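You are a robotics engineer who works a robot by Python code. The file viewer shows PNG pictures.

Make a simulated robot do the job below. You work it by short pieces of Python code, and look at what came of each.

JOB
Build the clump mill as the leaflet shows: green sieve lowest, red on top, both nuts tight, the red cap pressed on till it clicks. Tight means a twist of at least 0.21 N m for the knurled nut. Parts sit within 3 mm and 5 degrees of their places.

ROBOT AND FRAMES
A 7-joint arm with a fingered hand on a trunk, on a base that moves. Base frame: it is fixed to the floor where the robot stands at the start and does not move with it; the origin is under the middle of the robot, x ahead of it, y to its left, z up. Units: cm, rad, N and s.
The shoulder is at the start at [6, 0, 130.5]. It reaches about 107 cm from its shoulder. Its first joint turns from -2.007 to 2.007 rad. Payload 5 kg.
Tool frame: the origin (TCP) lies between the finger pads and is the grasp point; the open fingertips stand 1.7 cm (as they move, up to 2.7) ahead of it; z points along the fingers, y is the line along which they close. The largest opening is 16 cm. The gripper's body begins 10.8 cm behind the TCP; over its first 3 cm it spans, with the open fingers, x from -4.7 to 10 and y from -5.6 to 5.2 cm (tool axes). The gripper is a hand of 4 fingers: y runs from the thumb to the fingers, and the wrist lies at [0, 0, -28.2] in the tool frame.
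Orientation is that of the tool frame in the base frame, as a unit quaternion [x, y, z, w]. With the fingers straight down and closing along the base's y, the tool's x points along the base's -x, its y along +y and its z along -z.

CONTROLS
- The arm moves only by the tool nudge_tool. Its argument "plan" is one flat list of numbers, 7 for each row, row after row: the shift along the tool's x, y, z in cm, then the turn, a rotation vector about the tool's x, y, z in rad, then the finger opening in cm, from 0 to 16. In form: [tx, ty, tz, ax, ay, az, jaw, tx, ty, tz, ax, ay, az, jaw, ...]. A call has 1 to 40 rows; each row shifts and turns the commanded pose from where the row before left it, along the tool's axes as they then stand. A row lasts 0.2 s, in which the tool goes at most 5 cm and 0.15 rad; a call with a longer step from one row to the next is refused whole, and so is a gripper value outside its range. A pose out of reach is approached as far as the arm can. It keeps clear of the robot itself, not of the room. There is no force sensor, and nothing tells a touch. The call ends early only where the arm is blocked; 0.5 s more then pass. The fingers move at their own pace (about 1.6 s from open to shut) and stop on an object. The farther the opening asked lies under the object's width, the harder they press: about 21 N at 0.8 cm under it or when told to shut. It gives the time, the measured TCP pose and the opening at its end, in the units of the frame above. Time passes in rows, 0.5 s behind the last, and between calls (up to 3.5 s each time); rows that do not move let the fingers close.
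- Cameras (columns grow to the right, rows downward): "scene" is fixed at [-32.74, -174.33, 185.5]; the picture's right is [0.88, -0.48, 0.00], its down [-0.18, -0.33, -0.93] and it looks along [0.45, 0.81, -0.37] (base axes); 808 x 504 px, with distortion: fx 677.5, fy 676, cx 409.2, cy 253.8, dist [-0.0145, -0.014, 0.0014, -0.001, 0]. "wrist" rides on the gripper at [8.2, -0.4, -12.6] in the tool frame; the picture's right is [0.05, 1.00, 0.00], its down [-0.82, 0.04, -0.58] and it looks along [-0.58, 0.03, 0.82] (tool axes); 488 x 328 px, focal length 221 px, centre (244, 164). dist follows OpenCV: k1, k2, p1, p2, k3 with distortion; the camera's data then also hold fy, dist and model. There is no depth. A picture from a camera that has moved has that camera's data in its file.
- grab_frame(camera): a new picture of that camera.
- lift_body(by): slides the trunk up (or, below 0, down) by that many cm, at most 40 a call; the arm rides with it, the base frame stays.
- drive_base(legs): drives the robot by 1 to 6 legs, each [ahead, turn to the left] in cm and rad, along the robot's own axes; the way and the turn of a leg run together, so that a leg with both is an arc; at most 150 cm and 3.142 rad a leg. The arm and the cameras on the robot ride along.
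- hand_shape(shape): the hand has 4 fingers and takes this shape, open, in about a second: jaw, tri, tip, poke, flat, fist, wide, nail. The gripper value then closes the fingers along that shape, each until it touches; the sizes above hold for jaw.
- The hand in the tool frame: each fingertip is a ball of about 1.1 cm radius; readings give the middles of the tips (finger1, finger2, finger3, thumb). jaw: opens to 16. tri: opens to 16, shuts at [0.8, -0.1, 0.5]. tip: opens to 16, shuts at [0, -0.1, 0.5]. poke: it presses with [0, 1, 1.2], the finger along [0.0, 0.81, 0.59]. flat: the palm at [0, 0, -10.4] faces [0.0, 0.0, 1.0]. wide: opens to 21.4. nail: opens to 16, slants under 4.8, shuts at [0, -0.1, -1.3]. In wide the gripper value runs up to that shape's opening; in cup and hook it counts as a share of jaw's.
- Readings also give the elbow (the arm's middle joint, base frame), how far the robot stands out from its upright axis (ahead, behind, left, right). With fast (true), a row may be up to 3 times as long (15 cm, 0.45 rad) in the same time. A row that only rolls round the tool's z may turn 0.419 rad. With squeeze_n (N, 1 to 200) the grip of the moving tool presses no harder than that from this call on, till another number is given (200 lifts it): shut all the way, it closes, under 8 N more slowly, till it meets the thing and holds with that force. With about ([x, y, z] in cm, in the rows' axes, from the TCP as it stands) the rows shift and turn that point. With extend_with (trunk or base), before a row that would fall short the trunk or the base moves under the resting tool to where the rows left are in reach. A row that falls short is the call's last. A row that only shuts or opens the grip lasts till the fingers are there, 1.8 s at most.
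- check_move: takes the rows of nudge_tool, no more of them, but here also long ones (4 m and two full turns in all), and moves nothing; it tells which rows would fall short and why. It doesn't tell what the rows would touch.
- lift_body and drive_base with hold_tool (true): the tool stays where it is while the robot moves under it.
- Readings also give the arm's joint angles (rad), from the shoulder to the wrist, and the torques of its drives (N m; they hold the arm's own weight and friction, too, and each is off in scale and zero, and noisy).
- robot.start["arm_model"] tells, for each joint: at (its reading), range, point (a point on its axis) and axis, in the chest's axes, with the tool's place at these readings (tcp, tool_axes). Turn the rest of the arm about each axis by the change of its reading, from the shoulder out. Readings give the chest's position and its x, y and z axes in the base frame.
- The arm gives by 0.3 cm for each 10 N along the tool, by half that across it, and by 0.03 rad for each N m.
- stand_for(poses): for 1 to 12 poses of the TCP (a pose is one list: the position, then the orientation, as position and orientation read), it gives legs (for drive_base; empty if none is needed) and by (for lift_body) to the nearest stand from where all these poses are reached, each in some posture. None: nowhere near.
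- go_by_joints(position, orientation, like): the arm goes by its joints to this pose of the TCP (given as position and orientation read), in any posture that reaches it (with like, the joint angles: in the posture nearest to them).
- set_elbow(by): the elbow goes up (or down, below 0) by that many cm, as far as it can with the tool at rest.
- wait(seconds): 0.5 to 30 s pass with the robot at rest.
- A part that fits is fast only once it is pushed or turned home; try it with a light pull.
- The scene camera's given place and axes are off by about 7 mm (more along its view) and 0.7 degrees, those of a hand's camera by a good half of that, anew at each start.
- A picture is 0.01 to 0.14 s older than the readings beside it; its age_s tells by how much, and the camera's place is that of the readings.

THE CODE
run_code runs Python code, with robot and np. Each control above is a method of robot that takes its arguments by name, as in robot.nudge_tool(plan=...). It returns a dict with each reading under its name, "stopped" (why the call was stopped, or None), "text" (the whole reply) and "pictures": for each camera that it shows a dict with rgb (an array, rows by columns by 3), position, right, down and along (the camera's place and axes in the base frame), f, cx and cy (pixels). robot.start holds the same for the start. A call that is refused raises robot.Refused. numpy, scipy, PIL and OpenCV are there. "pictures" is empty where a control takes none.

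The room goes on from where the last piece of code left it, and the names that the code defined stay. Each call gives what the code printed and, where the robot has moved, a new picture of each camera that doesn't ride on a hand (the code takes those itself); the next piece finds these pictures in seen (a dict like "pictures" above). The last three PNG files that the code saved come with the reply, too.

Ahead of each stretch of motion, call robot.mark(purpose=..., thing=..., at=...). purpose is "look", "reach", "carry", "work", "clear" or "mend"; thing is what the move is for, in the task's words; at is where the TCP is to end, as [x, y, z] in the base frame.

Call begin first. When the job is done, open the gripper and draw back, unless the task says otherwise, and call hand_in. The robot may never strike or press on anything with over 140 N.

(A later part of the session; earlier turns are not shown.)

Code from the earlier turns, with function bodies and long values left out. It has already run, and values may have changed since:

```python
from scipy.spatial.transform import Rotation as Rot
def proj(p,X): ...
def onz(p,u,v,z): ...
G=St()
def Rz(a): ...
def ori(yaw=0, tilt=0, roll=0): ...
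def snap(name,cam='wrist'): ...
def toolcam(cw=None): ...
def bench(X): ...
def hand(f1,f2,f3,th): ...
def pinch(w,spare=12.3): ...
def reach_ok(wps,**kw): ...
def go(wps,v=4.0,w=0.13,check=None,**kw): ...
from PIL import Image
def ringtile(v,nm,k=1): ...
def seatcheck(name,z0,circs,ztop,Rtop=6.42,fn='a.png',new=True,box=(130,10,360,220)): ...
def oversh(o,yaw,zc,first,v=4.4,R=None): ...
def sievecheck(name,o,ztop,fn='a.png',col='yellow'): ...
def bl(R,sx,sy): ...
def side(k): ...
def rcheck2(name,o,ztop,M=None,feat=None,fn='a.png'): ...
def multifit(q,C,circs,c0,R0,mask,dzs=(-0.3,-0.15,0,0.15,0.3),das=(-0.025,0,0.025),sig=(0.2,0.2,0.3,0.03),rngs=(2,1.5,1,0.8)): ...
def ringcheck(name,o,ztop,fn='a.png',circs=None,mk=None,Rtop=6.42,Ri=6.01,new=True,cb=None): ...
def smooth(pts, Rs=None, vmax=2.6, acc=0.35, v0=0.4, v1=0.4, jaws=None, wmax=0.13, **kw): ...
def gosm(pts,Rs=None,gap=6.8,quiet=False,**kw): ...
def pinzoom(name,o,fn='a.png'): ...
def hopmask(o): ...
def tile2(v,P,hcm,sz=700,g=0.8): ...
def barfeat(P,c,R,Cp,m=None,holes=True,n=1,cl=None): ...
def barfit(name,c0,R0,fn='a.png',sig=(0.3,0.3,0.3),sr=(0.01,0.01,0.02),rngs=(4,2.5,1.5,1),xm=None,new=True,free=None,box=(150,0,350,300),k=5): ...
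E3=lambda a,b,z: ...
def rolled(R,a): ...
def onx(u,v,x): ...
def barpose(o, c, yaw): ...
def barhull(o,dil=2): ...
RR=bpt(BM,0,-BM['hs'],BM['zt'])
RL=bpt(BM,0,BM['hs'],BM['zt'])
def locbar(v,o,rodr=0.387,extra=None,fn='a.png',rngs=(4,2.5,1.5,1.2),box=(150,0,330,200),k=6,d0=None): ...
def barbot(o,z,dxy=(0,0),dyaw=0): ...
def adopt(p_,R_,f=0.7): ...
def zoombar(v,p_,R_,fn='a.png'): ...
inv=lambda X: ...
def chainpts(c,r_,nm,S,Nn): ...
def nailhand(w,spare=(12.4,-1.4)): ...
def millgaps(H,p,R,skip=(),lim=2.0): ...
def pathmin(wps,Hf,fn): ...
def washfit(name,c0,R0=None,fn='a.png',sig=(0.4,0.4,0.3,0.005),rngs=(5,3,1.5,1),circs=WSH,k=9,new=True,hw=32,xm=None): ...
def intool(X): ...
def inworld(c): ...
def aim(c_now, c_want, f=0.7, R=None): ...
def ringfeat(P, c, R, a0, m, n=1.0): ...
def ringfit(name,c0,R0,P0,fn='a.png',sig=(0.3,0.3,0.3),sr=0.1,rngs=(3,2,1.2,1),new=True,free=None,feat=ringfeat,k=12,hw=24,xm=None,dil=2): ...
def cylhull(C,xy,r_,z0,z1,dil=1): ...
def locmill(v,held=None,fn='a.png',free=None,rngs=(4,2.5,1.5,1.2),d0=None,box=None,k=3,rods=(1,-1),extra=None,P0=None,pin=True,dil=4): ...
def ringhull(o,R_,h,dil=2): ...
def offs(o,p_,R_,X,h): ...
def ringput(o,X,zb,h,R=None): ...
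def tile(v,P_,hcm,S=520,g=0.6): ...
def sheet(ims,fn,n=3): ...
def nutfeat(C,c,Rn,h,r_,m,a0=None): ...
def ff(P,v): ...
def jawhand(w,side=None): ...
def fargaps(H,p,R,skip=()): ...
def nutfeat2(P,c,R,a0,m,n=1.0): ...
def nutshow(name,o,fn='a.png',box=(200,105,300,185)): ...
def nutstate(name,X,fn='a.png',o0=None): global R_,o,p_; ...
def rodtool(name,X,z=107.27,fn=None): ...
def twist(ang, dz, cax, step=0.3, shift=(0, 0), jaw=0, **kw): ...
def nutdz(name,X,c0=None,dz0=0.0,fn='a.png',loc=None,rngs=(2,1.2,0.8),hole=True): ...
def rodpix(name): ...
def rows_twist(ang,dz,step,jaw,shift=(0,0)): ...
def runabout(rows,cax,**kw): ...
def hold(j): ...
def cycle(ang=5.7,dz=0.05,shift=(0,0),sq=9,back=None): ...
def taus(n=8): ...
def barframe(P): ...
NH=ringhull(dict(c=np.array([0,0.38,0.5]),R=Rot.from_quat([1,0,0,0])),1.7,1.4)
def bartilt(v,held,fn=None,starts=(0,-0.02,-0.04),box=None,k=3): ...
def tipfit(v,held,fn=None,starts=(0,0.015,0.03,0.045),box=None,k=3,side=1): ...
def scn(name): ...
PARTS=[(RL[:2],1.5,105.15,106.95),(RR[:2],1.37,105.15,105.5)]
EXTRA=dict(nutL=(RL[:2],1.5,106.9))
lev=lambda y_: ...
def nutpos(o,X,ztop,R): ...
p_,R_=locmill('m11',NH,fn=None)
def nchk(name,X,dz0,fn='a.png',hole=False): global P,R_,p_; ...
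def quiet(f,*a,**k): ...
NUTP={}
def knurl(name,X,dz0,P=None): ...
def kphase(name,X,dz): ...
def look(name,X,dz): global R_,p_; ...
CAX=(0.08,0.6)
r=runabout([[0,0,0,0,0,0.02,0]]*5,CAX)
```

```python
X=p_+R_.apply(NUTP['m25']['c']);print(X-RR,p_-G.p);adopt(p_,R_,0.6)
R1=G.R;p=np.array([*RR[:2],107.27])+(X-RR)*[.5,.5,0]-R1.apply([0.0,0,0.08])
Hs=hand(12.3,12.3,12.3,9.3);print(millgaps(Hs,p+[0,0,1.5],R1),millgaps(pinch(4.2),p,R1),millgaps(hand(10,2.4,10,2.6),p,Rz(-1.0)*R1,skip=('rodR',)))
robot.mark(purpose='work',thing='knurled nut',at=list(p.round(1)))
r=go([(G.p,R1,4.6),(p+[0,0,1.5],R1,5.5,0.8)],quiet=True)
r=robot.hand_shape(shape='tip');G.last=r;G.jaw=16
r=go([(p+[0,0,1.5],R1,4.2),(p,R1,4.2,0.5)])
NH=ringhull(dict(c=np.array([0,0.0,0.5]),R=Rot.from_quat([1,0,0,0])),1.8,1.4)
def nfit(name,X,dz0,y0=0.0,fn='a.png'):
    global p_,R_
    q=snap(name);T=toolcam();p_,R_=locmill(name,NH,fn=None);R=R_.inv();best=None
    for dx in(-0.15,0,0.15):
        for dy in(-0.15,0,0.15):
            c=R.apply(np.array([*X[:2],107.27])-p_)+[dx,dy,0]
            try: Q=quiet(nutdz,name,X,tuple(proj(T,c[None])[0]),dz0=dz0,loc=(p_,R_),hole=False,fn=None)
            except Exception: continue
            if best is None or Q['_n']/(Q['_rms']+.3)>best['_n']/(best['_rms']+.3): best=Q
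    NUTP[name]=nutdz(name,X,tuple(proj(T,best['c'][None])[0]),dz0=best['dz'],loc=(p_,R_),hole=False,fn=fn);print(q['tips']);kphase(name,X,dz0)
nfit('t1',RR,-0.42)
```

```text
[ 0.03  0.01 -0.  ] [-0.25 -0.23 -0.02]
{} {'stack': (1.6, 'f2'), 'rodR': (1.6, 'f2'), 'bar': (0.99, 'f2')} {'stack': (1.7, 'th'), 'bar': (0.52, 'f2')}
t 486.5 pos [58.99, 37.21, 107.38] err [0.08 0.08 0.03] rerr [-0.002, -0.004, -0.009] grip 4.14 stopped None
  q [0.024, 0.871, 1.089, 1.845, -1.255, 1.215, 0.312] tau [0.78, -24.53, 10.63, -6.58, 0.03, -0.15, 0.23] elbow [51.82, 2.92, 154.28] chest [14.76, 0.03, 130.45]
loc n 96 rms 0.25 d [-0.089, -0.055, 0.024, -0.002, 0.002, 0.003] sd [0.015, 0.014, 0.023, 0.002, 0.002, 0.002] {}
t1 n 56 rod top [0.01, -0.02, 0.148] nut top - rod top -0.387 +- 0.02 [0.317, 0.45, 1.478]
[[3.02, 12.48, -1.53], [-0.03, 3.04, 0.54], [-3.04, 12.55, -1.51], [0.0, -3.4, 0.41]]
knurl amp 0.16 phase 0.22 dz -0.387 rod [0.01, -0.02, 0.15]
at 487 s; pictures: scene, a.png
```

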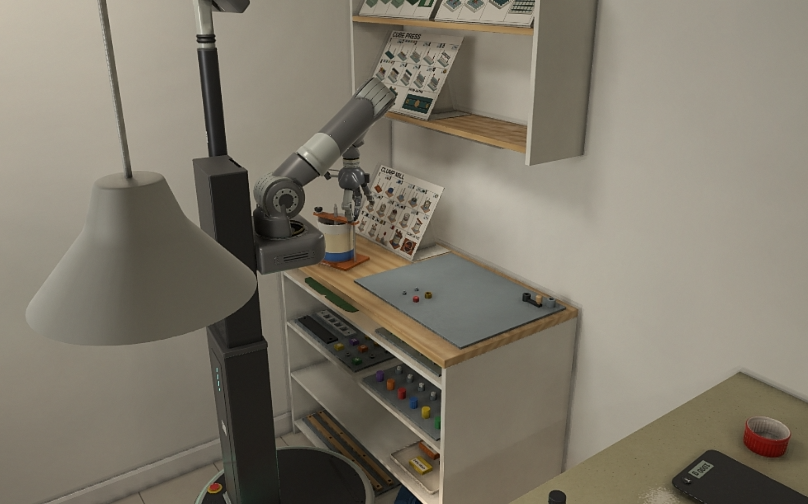

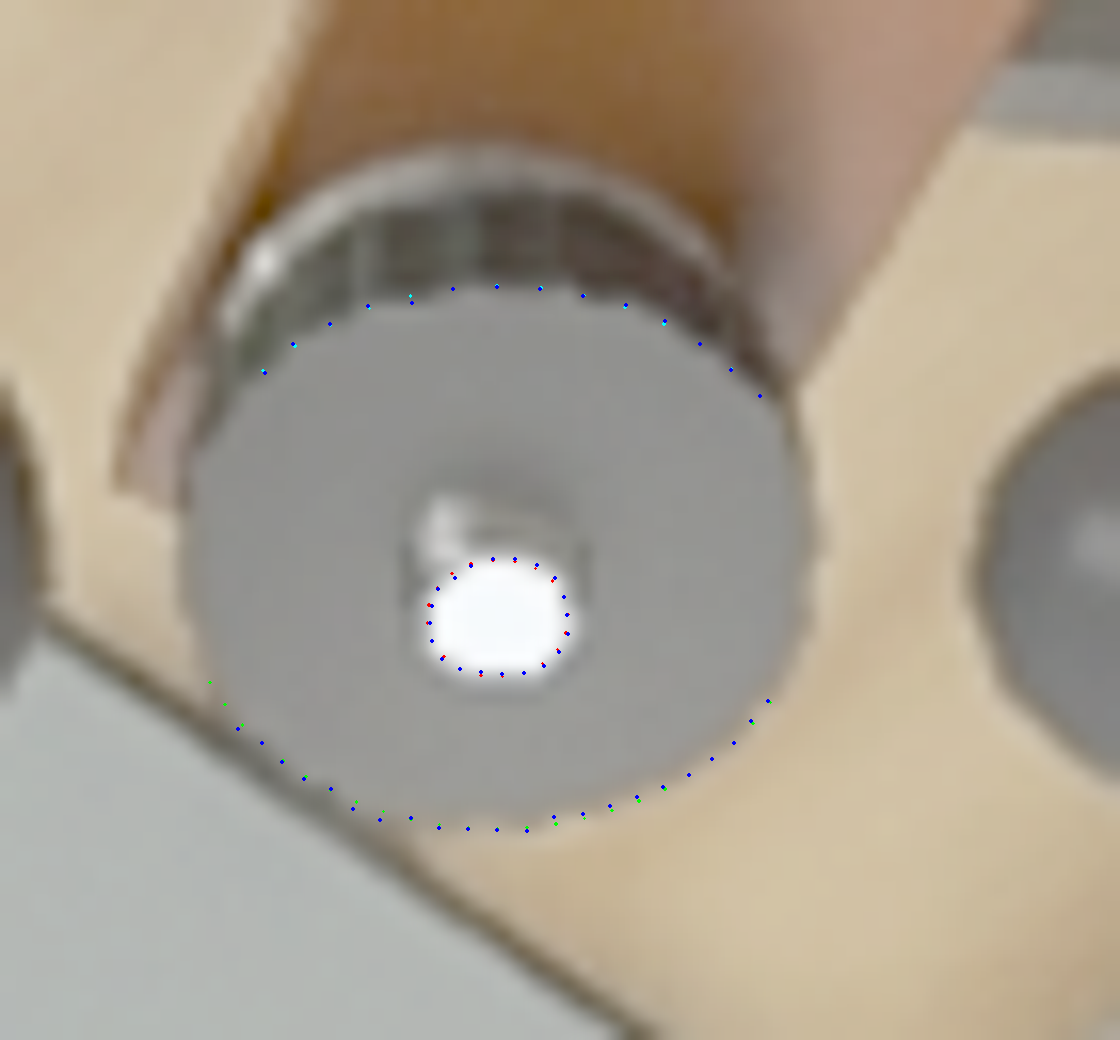

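```python
r=runabout([[0,0,0.04,0,0,0,0]]+hold(0),(0,0),squeeze_n=16);nfit('t2',RR,-0.41,fn=None)
c=NUTP['t2']['c'];CAX=(c[0],c[1])
r=runabout([[0,0,0,0,0,0.03,0]]*4,CAX);nfit('t3',RR,-0.41)
```

```text
t 488.2 pos [59.07, 37.13, 107.35] err [ 0.16 -0.    0.04] rerr [-0.002, -0.004, -0.009] grip 2.65 stopped None
  q [0.026, 0.873, 1.087, 1.845, -1.257, 1.211, 0.312] tau [1.34, -24.98, 11.39, -6.96, -0.19, -0.19, 0.09] elbow [52.35, 2.85, 153.72] chest [14.75, 0.02, 130.45]
loc n 96 rms 0.25 d [-0.02, -0.106, -0.007, -0.003, 0.003, 0.004] sd [0.015, 0.014, 0.024, 0.002, 0.002, 0.002] {}
t2 n 53 rod top [0.112, -0.015, -0.0] nut top - rod top -0.404 +- 0.02 [0.317, 0.45, 1.475]
[[2.96, 10.66, -0.24], [0.04, 2.22, 0.62], [-3.04, 10.7, -0.18], [0.03, -2.61, 0.21]]
knurl amp 0.04 phase 2.69 dz -0.404 rod [0.11, -0.02, -0.0]
t 489.4 pos [59.07, 37.11, 107.33] err [ 0.16 -0.01  0.02] rerr [0.004, 0.002, -0.005] grip 2.67 stopped None
  q [0.026, 0.866, 1.079, 1.848, -1.237, 1.19, 0.426] tau [0.37, -24.47, 11.31, -6.58, -0.12, -0.27, 0.13] elbow [51.78, 2.9, 153.92] chest [14.76, 0.0, 130.45]
loc n 95 rms 0.3 d [-0.005, -0.117, 0.021, -0.002, 0.002, 0.004] sd [0.014, 0.014, 0.024, 0.002, 0.002, 0.001] {}
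t3 n 54 rod top [0.111, -0.006, -0.019] nut top - rod top -0.409 +- 0.019 [0.324, 0.45, 1.477]
[[2.95, 9.52, 0.38], [0.04, 2.22, 0.62], [-3.01, 9.47, 0.41], [-0.02, -2.45, 0.32]]
knurl amp 0.22 phase -0.28 dz -0.409 rod [0.11, -0.01, -0.02]
at 489 s; pictures: scene, a.png
```

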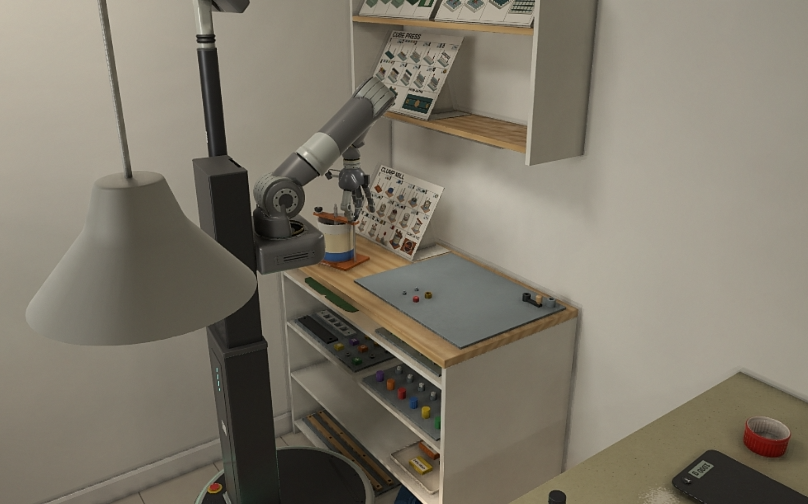

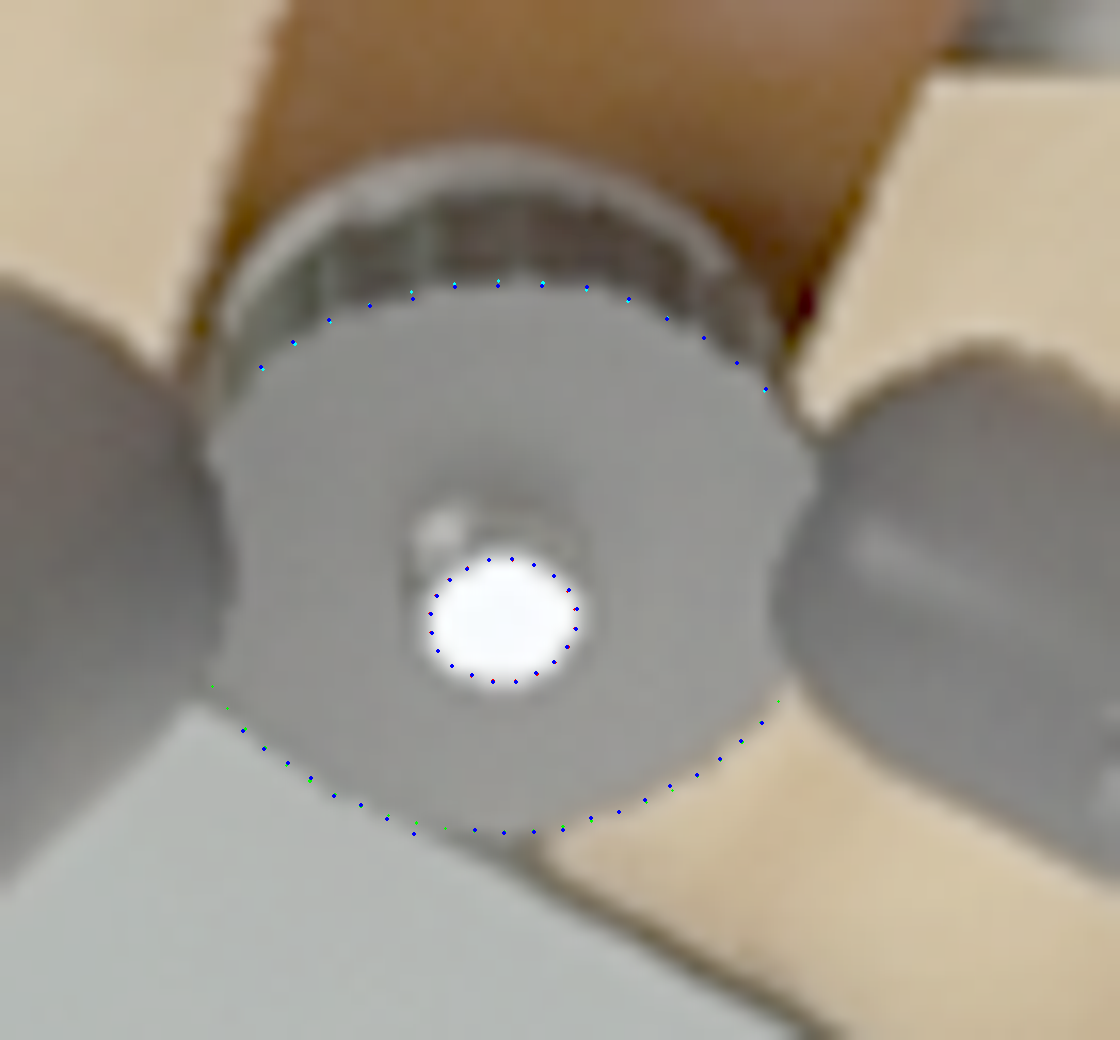

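```python
r=runabout([[0.05,0,0,0,0,0,0]]+hold(0)*3,CAX,squeeze_n=200);nfit('t4',RR,-0.41,fn='b.png')
c=NUTP['t4']['c'];CAX=(c[0],c[1])
r=runabout([[0,0,0,0,0,0.06,0]]*2,CAX);nfit('t5',RR,-0.41)
```

```text
t 490.3 pos [59.05, 37.13, 107.32] err [ 0.18 -0.03  0.01] rerr [0.004, -0.003, -0.005] grip 2.62 stopped None
  q [0.026, 0.864, 1.079, 1.85, -1.237, 1.19, 0.428] tau [-0.18, -24.33, 12.31, -5.9, 0.32, -0.33, 0.22] elbow [51.78, 2.9, 153.92] chest [14.77, 0.0, 130.45]
loc n 96 rms 0.26 d [-0.016, -0.118, 0.023, -0.002, 0.003, 0.003] sd [0.014, 0.014, 0.023, 0.002, 0.002, 0.002] {}
t4 n 52 rod top [0.068, -0.0, -0.024] nut top - rod top -0.433 +- 0.02 [0.32, 0.45, 1.48]
[[2.95, 9.52, 0.38], [0.07, 2.16, 0.66], [-3.01, 9.47, 0.41], [-0.02, -2.45, 0.32]]
knurl amp 0.16 phase -0.58 dz -0.433 rod [0.07, -0.0, -0.02]
t 491.5 pos [58.89, 37.14, 107.43] err [ 0.02 -0.02  0.12] rerr [0.004, -0.003, -0.004] grip 2.47 stopped None
  q [0.019, 0.852, 1.066, 1.852, -1.22, 1.178, 0.545] tau [0.59, -24.23, 10.82, -6.96, 0.07, 0.36, 0.18] elbow [51.27, 2.95, 154.48] chest [14.77, 0.05, 130.45]
loc n 103 rms 0.29 d [-0.114, -0.1, 0.021, -0.002, 0.004, 0.003] sd [0.012, 0.015, 0.022, 0.002, 0.002, 0.001] {}
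t5 n 54 rod top [-0.029, 0.043, 0.049] nut top - rod top -0.413 +- 0.02 [0.312, 0.45, 1.473]
[[2.95, 9.52, 0.38], [-0.01, 2.16, 0.63], [-3.01, 9.47, 0.41], [-0.02, -2.39, 0.31]]
knurl amp 0.23 phase 2.88 dz -0.413 rod [-0.03, 0.04, 0.05]
at 492 s; pictures: scene, b.png, a.png
```

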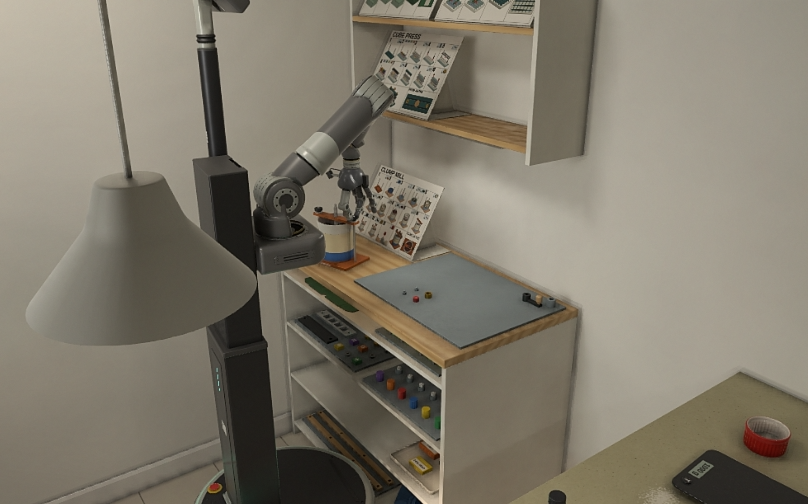

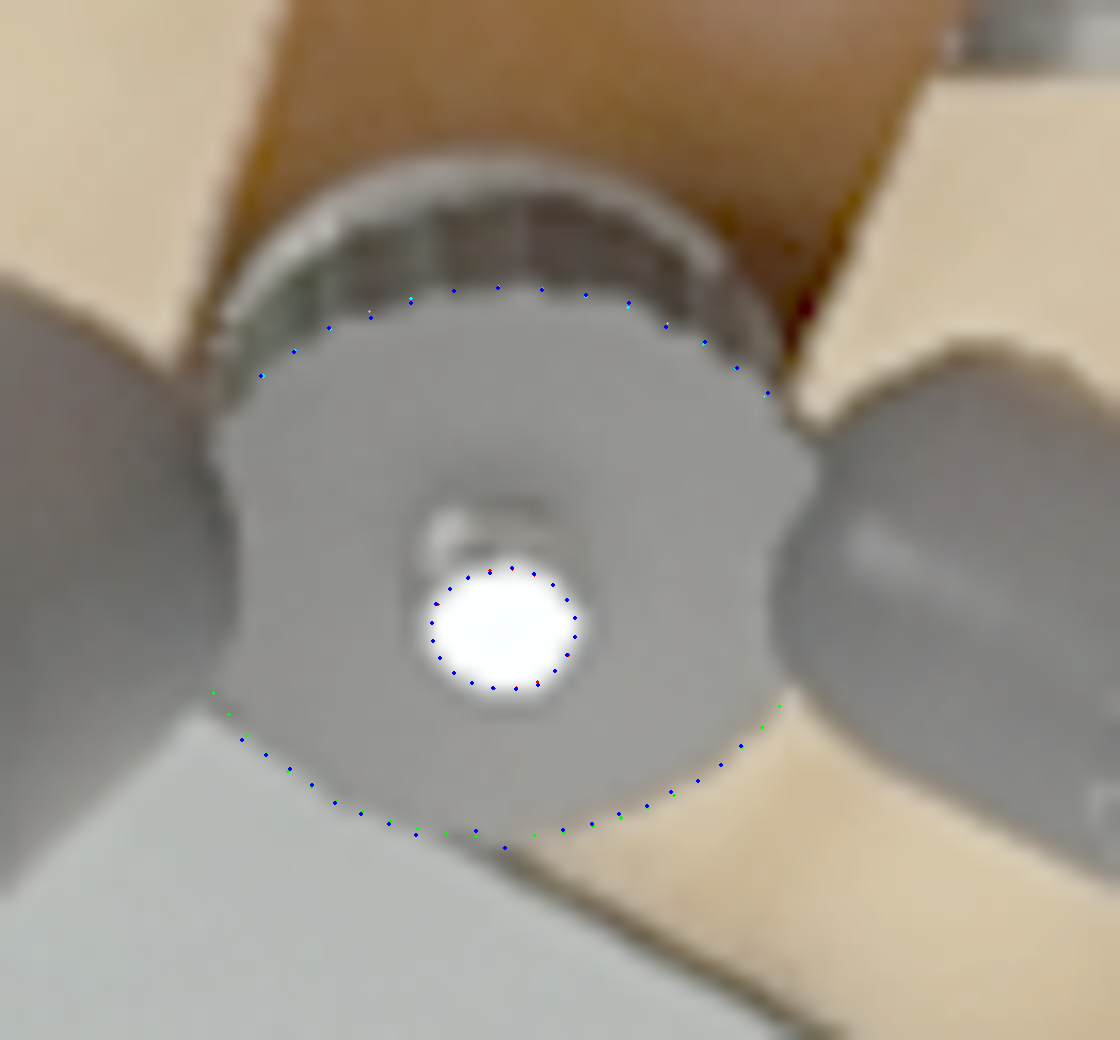

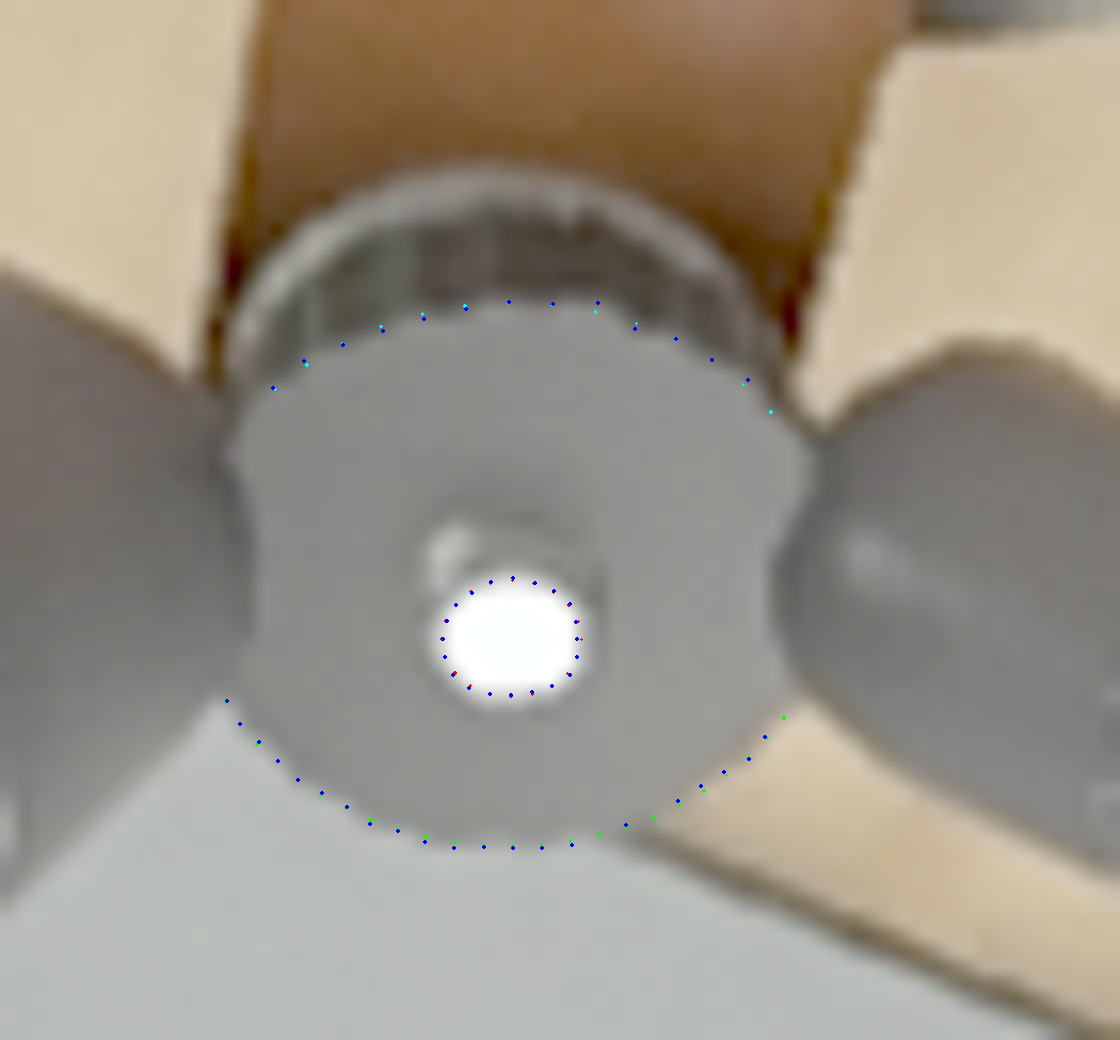

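```python
import inspect
from PIL import Image
s=robot.grab_frame(camera='scene')['pictures']['scene']
w=robot.grab_frame(camera='wrist')['pictures']['wrist']
Image.fromarray(np.array(s['rgb']).astype(np.uint8)).resize((1616,1008),Image.LANCZOS).save('a.png')
Image.fromarray(np.array(w['rgb']).astype(np.uint8)).resize((1464,984),Image.LANCZOS).save('b.png')
```

```text
at 492 s; pictures: a.png, b.png
```

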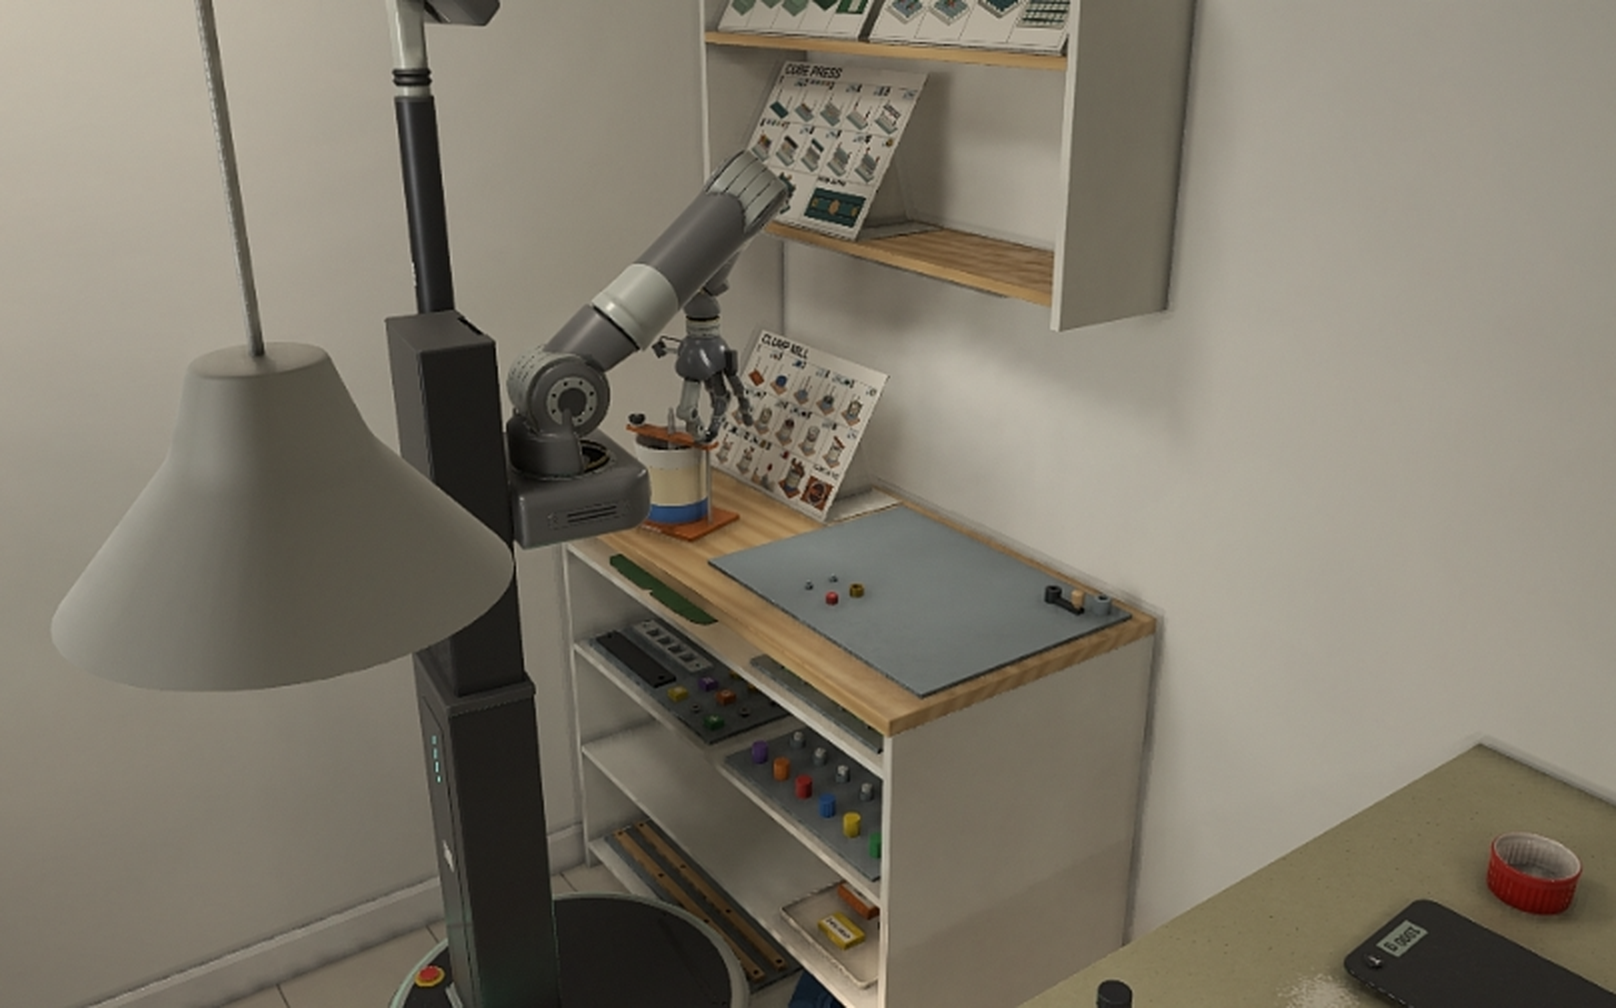

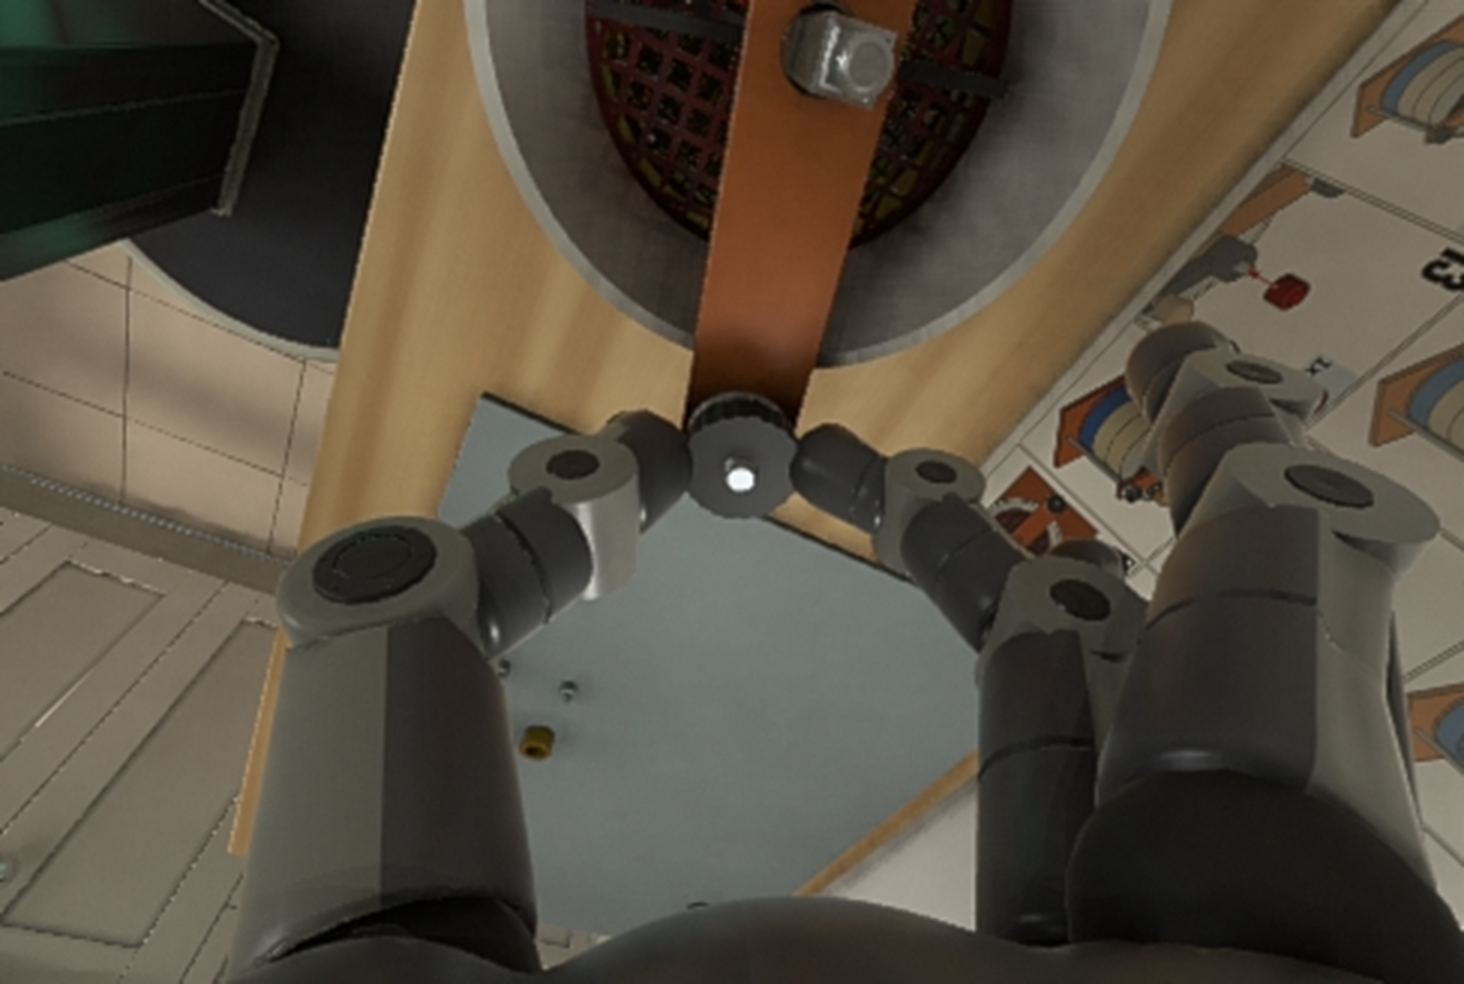

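```python
EXTRA['nutR']=(RR[:2].copy(),1.5,106.9)
PARTS[1]=(RR[:2].copy(),1.5,105.15,106.95)
p0=G.p.copy()
pts=[p0+[0,0,3.0],[58.0,39.0,113.2],[52.4,50.8,113.2],[51.5,52.6,110.6],[51.5,52.6,108.3]]
Rs=[ori(-1.0),ori(-0.8),ori(0.5),ori(0.65),ori(0.65)]
j0=G.jaw;G.jaw=4.3
wps=smooth(pts,Rs,vmax=3.0,acc=0.5);G.jaw=j0
print(len(wps))
for sp in(9.5,12.3): print(pathmin(wps,lambda j:pinch(j,sp),lambda H,p,R:millgaps(H,p,R)))
for yw in np.arange(0.65,-2.0,-0.3):
    print(round(yw,2),millgaps(pinch(2.9,9.5),np.array([51.5,52.6,107.38]),ori(yw),skip=('nutL','rodL')))
print(reach_ok(wps[1::2]+wps[-1:]))
```

```text
21
{'rodR': (1.7, 'f2', 0), 'nutR': (0.6, 'f2', 0), 'bar': (1.4, 'f2', 0), 'shaft': (1.8, 'th', 13), 'nutL': (0.7, 'f2', 20), 'rodL': (1.7, 'f2', 20)}
{'rodR': (1.7, 'f2', 0), 'nutR': (0.6, 'f2', 0), 'bar': (1.4, 'f2', 0), 'shaft': (1.8, 'th', 13), 'nutL': (0.7, 'f2', 20), 'rodL': (1.7, 'f2', 20)}
0.65 {'stack': (1.7, 'th'), 'shaft': (1.8, 'th'), 'bar': (0.68, 'th')}
0.35 {'stack': (1.7, 'th'), 'shaft': (1.6, 'th'), 'bar': (0.68, 'th')}
0.05 {'stack': (1.7, 'th'), 'bar': (0.68, 'th')}
-0.25 {'stack': (1.7, 'th'), 'bar': (0.54, 'f2')}
-0.55 {'stack': (1.7, 'th'), 'bar': (0.57, 'f2')}
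-0.85 {'bar': (0.7, 'f2')}
-1.15 {'bar': (0.74, 'f2')}
-1.45 {'stack': (1.7, 'f2'), 'bar': (0.68, 'f2')}
-1.75 {'stack': (1.5, 'f2'), 'bar': (0.55, 'f2')}
(True, 'every row is in reach\nfingertips at the last pose, as now bent (base frame): [[43.7, 58.5, 108.0], [50.5, 54.5, 107.8], [48.5, 62.1, 108.0], [53.2, 50.8, 108.1]]')
at 492 s; pictures: scene
```

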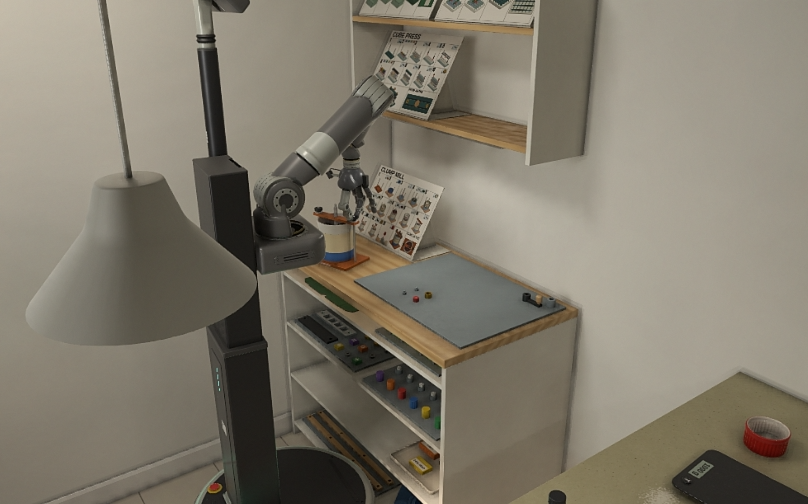

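```python
s=seen['scene']
for uv,z in [((290,428),0),((100,485),0),((283,270),87.9)]:
    X=onz(s,uv[0],uv[1],z);print(uv,X,bench(X))
print(bench(np.array([51.5,66,108.])),bench(np.array([43.5,63.2,108.])))
print([k for k in G.pics][-45:])
for k in ['m12','m15','m16','m17','m18','m19','m20']:
    q=G.pics[k];print(k,np.round(q['position'],1),np.round(q['along'],2))
```

```text
(290, 428) [41.76 72.08  0.  ] [50.39 66.33  0.  ]
(100, 485) [-37.21  72.78   0.  ] [-27.89  76.84   0.  ]
(283, 270) [36.08 46.49 87.9 ] [41.57 41.65 87.9 ]
[ 59.3   59.09 108.  ] [ 51.01  57.31 108.  ]
['n6', 'n7', 'n8', 'n9', 'n10', 'n11', 'n12', 'n13', 'n14', 'n15', 'n16', 'n17', 'n18', 'n19', 'n20', 'm1', 'm2', 'm3', 'm4', 'm5', 'm6', 'm7', 'm8', 'm9', 'm10', 'm11', 'm12', 'm13', 'm14', 'm15', 'm16', 'm17', 'm18', 'm19', 'm20', 'm21', 'm22', 'm23', 'm24', 'm25', 't1', 't2', 't3', 't4', 't5']
m12 [ 67.1  35.9 120.4] [-0.57  0.1  -0.82]
m15 [ 67.1  35.9 120.2] [-0.56  0.1  -0.82]
m16 [ 53.7  30.6 120.1] [ 0.39  0.43 -0.81]
m17 [ 50.6  38.  120. ] [ 0.57 -0.09 -0.81]
m18 [ 53.9  43.5 120. ] [ 0.34 -0.47 -0.82]
m19 [ 62.5  44.4 120.1] [-0.26 -0.51 -0.82]
m20 [ 67.   36.6 120. ] [-0.57  0.07 -0.82]
at 492 s; pictures: none, as the robot has not moved
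```

```python
robot.mark(purpose='clear',thing='knurled nut',at=[float(x) for x in G.p+[0,0,3]])
r=runabout(hold(4.3),(0,0))
robot.mark(purpose='reach',thing='knurled nut',at=[51.5,52.6,108.3])
r=gosm(pts,Rs,vmax=3.0,acc=0.5)
print(r['joint torques'],r['joint angles'])
nfit('u1',RL,-0.39)
```

```text
t 493.8 pos [58.88, 37.09, 107.47] err [ 0.01 -0.07  0.16] rerr [0.002, -0.002, -0.008] grip 4.31 stopped None
  q [0.019, 0.85, 1.066, 1.852, -1.218, 1.18, 0.546] tau [1.16, -24.2, 10.0, -6.16, -0.27, 0.0, 0.06] elbow [51.27, 2.95, 154.48] chest [14.75, 0.03, 130.45]
21 rows, shelf 15.1
t 498.4 pos [51.83, 52.69, 108.4] err [0.33 0.09 0.1 ] rerr [0.001, 0.003, -0.009] grip 4.31 stopped None
  q [-0.339, 1.042, 1.129, 1.546, -1.396, 1.429, -0.962] tau [0.75, -29.54, 12.58, -5.44, 0.12, 0.03, 0.21] elbow [51.61, 15.26, 148.43] chest [14.89, 0.08, 130.42]
[0.75, -29.54, 12.58, -5.44, 0.12, 0.03, 0.21] [-0.339, 1.042, 1.129, 1.546, -1.396, 1.429, -0.962]
loc n 177 rms 0.29 d [-0.072, -0.004, -0.031, 0.002, -0.003, 0.002] sd [0.009, 0.01, 0.013, 0.001, 0.001, 0.001] {}
u1 n 52 rod top [0.265, 0.161, 1.066] nut top - rod top -0.386 +- 0.026 [0.304, 0.45, 1.464]
[[3.02, 12.2, -1.32], [0.03, 3.21, 0.65], [-2.98, 12.29, -1.33], [-0.01, -3.38, 0.37]]
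knurl amp 0.19 phase 2.13 dz -0.386 rod [0.26, 0.16, 1.07]
at 498 s; pictures: scene, a.png
```

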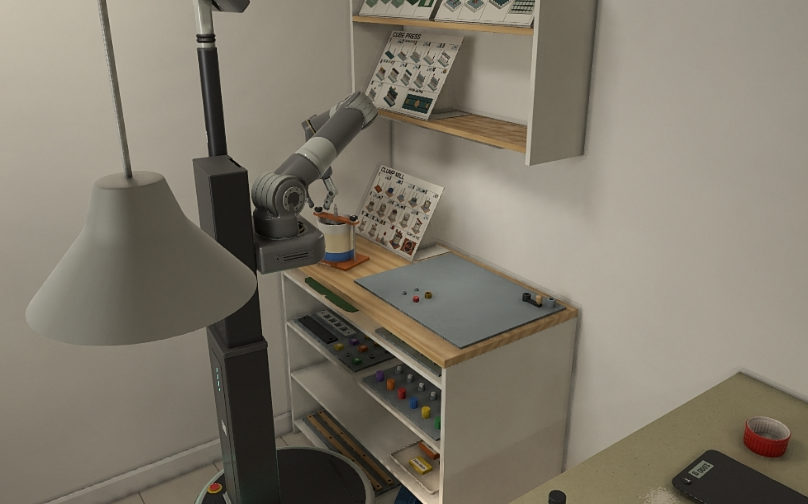

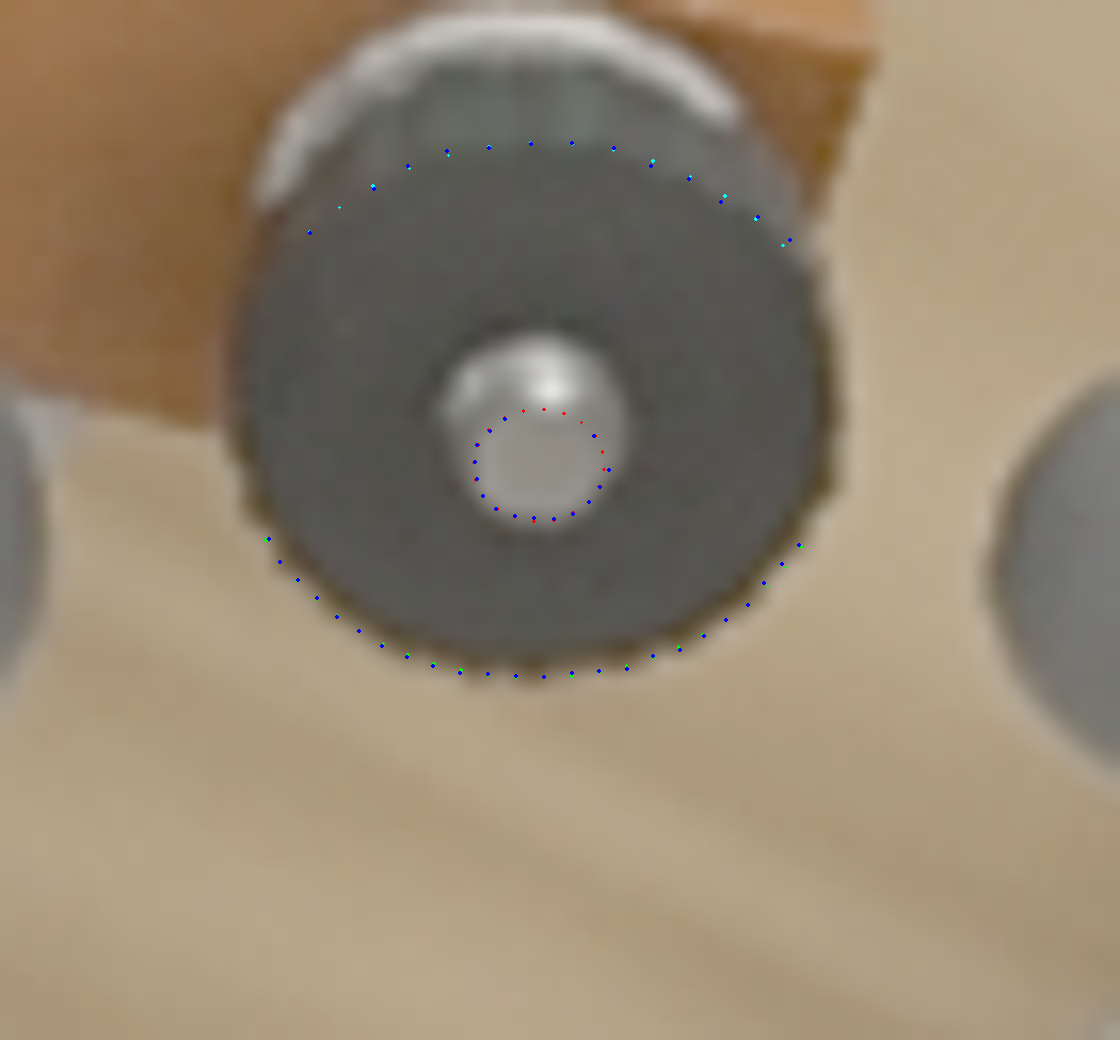

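```python
robot.mark(purpose='reach',thing='knurled nut',at=[51.5,52.6,107.35])
r=runabout([[0.2,0.12,0.35,0,0,0,4.2],[0.06,0.04,0.4,0,0,0,4.0],[0,0,0.28,0,0,0,3.8]],(0,0))
nfit('u2',RL,-0.39)
```

```text
t 499.4 pos [51.52, 52.54, 107.34] err [ 0.32 -0.03  0.07] rerr [0.002, 0.001, -0.009] grip 3.75 stopped None
  q [-0.342, 1.051, 1.122, 1.56, -1.401, 1.407, -0.941] tau [0.33, -28.58, 12.59, -5.89, 0.14, 0.07, 0.06] elbow [51.82, 15.06, 148.16] chest [14.88, 0.08, 130.42]
loc n 165 rms 0.3 d [0.096, -0.025, -0.102, 0.003, -0.003, 0.002] sd [0.009, 0.01, 0.012, 0.001, 0.001, 0.001] {}
u2 n 52 rod top [-0.016, 0.059, 0.066] nut top - rod top -0.403 +- 0.022 [0.31, 0.45, 1.471]
[[2.99, 12.41, -1.39], [0.0, 2.84, 0.59], [-2.98, 11.9, -1.01], [-0.05, -3.21, 0.33]]
knurl amp 0.23 phase 2.32 dz -0.403 rod [-0.02, 0.06, 0.07]
at 499 s; pictures: scene, a.png
```

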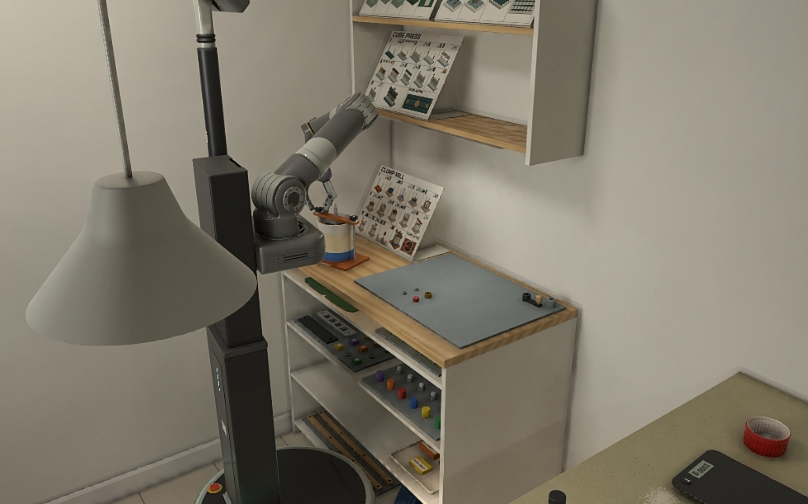

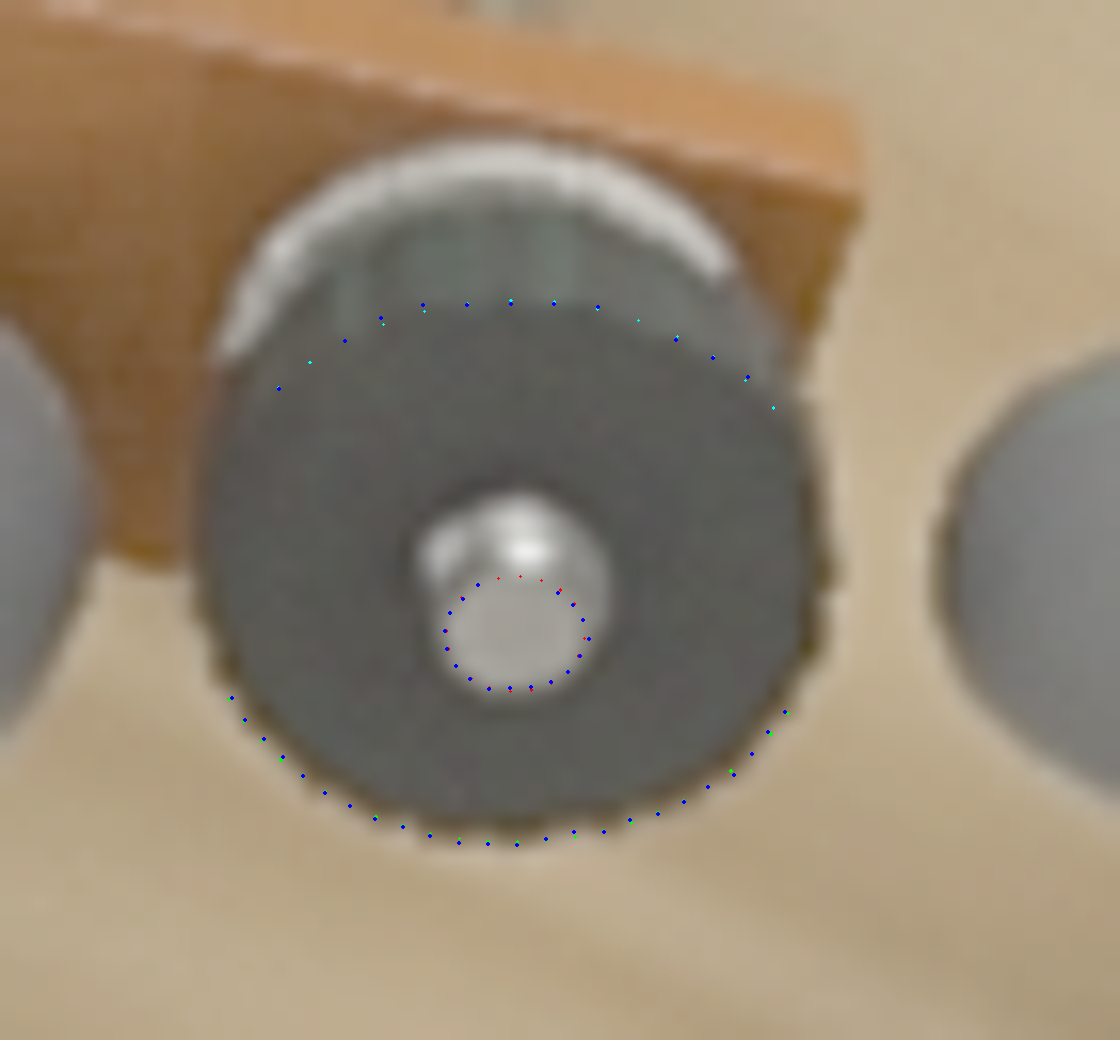

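```python
robot.mark(purpose='work',thing='knurled nut',at=[51.5,52.6,107.35])
r=runabout(hold(0)+rows_twist(0.654,0.02,0.2,0),(0,0.03),squeeze_n=200)
nfit('u3',RL,-0.40)
print([robot.grab_frame(camera='scene').get('joint torques') for i in range(1)])
```

```text
t 501.6 pos [51.56, 52.57, 107.22] err [ 0.38  0.01 -0.03] rerr [0.002, -0.002, -0.01] grip 2.36 stopped None
  q [-0.353, 1.037, 1.101, 1.562, -1.381, 1.388, -0.283] tau [-0.92, -30.32, 13.38, -6.44, 0.56, -0.32, 0.0] elbow [51.67, 15.19, 148.64] chest [14.94, 0.05, 130.39]
loc n 158 rms 0.27 d [-0.084, 0.074, -0.062, 0.001, -0.002, 0.003] sd [0.011, 0.011, 0.011, 0.001, 0.001, 0.001] {}
u3 n 52 rod top [0.001, 0.058, -0.052] nut top - rod top -0.378 +- 0.021 [0.304, 0.45, 1.468]
[[3.01, 10.78, -0.11], [0.03, 2.24, 0.59], [-3.03, 10.47, 0.03], [-0.03, -2.32, 0.36]]
knurl amp 0.19 phase -2.64 dz -0.378 rod [0.0, 0.06, -0.05]
[None]
at 502 s; pictures: scene, a.png
```

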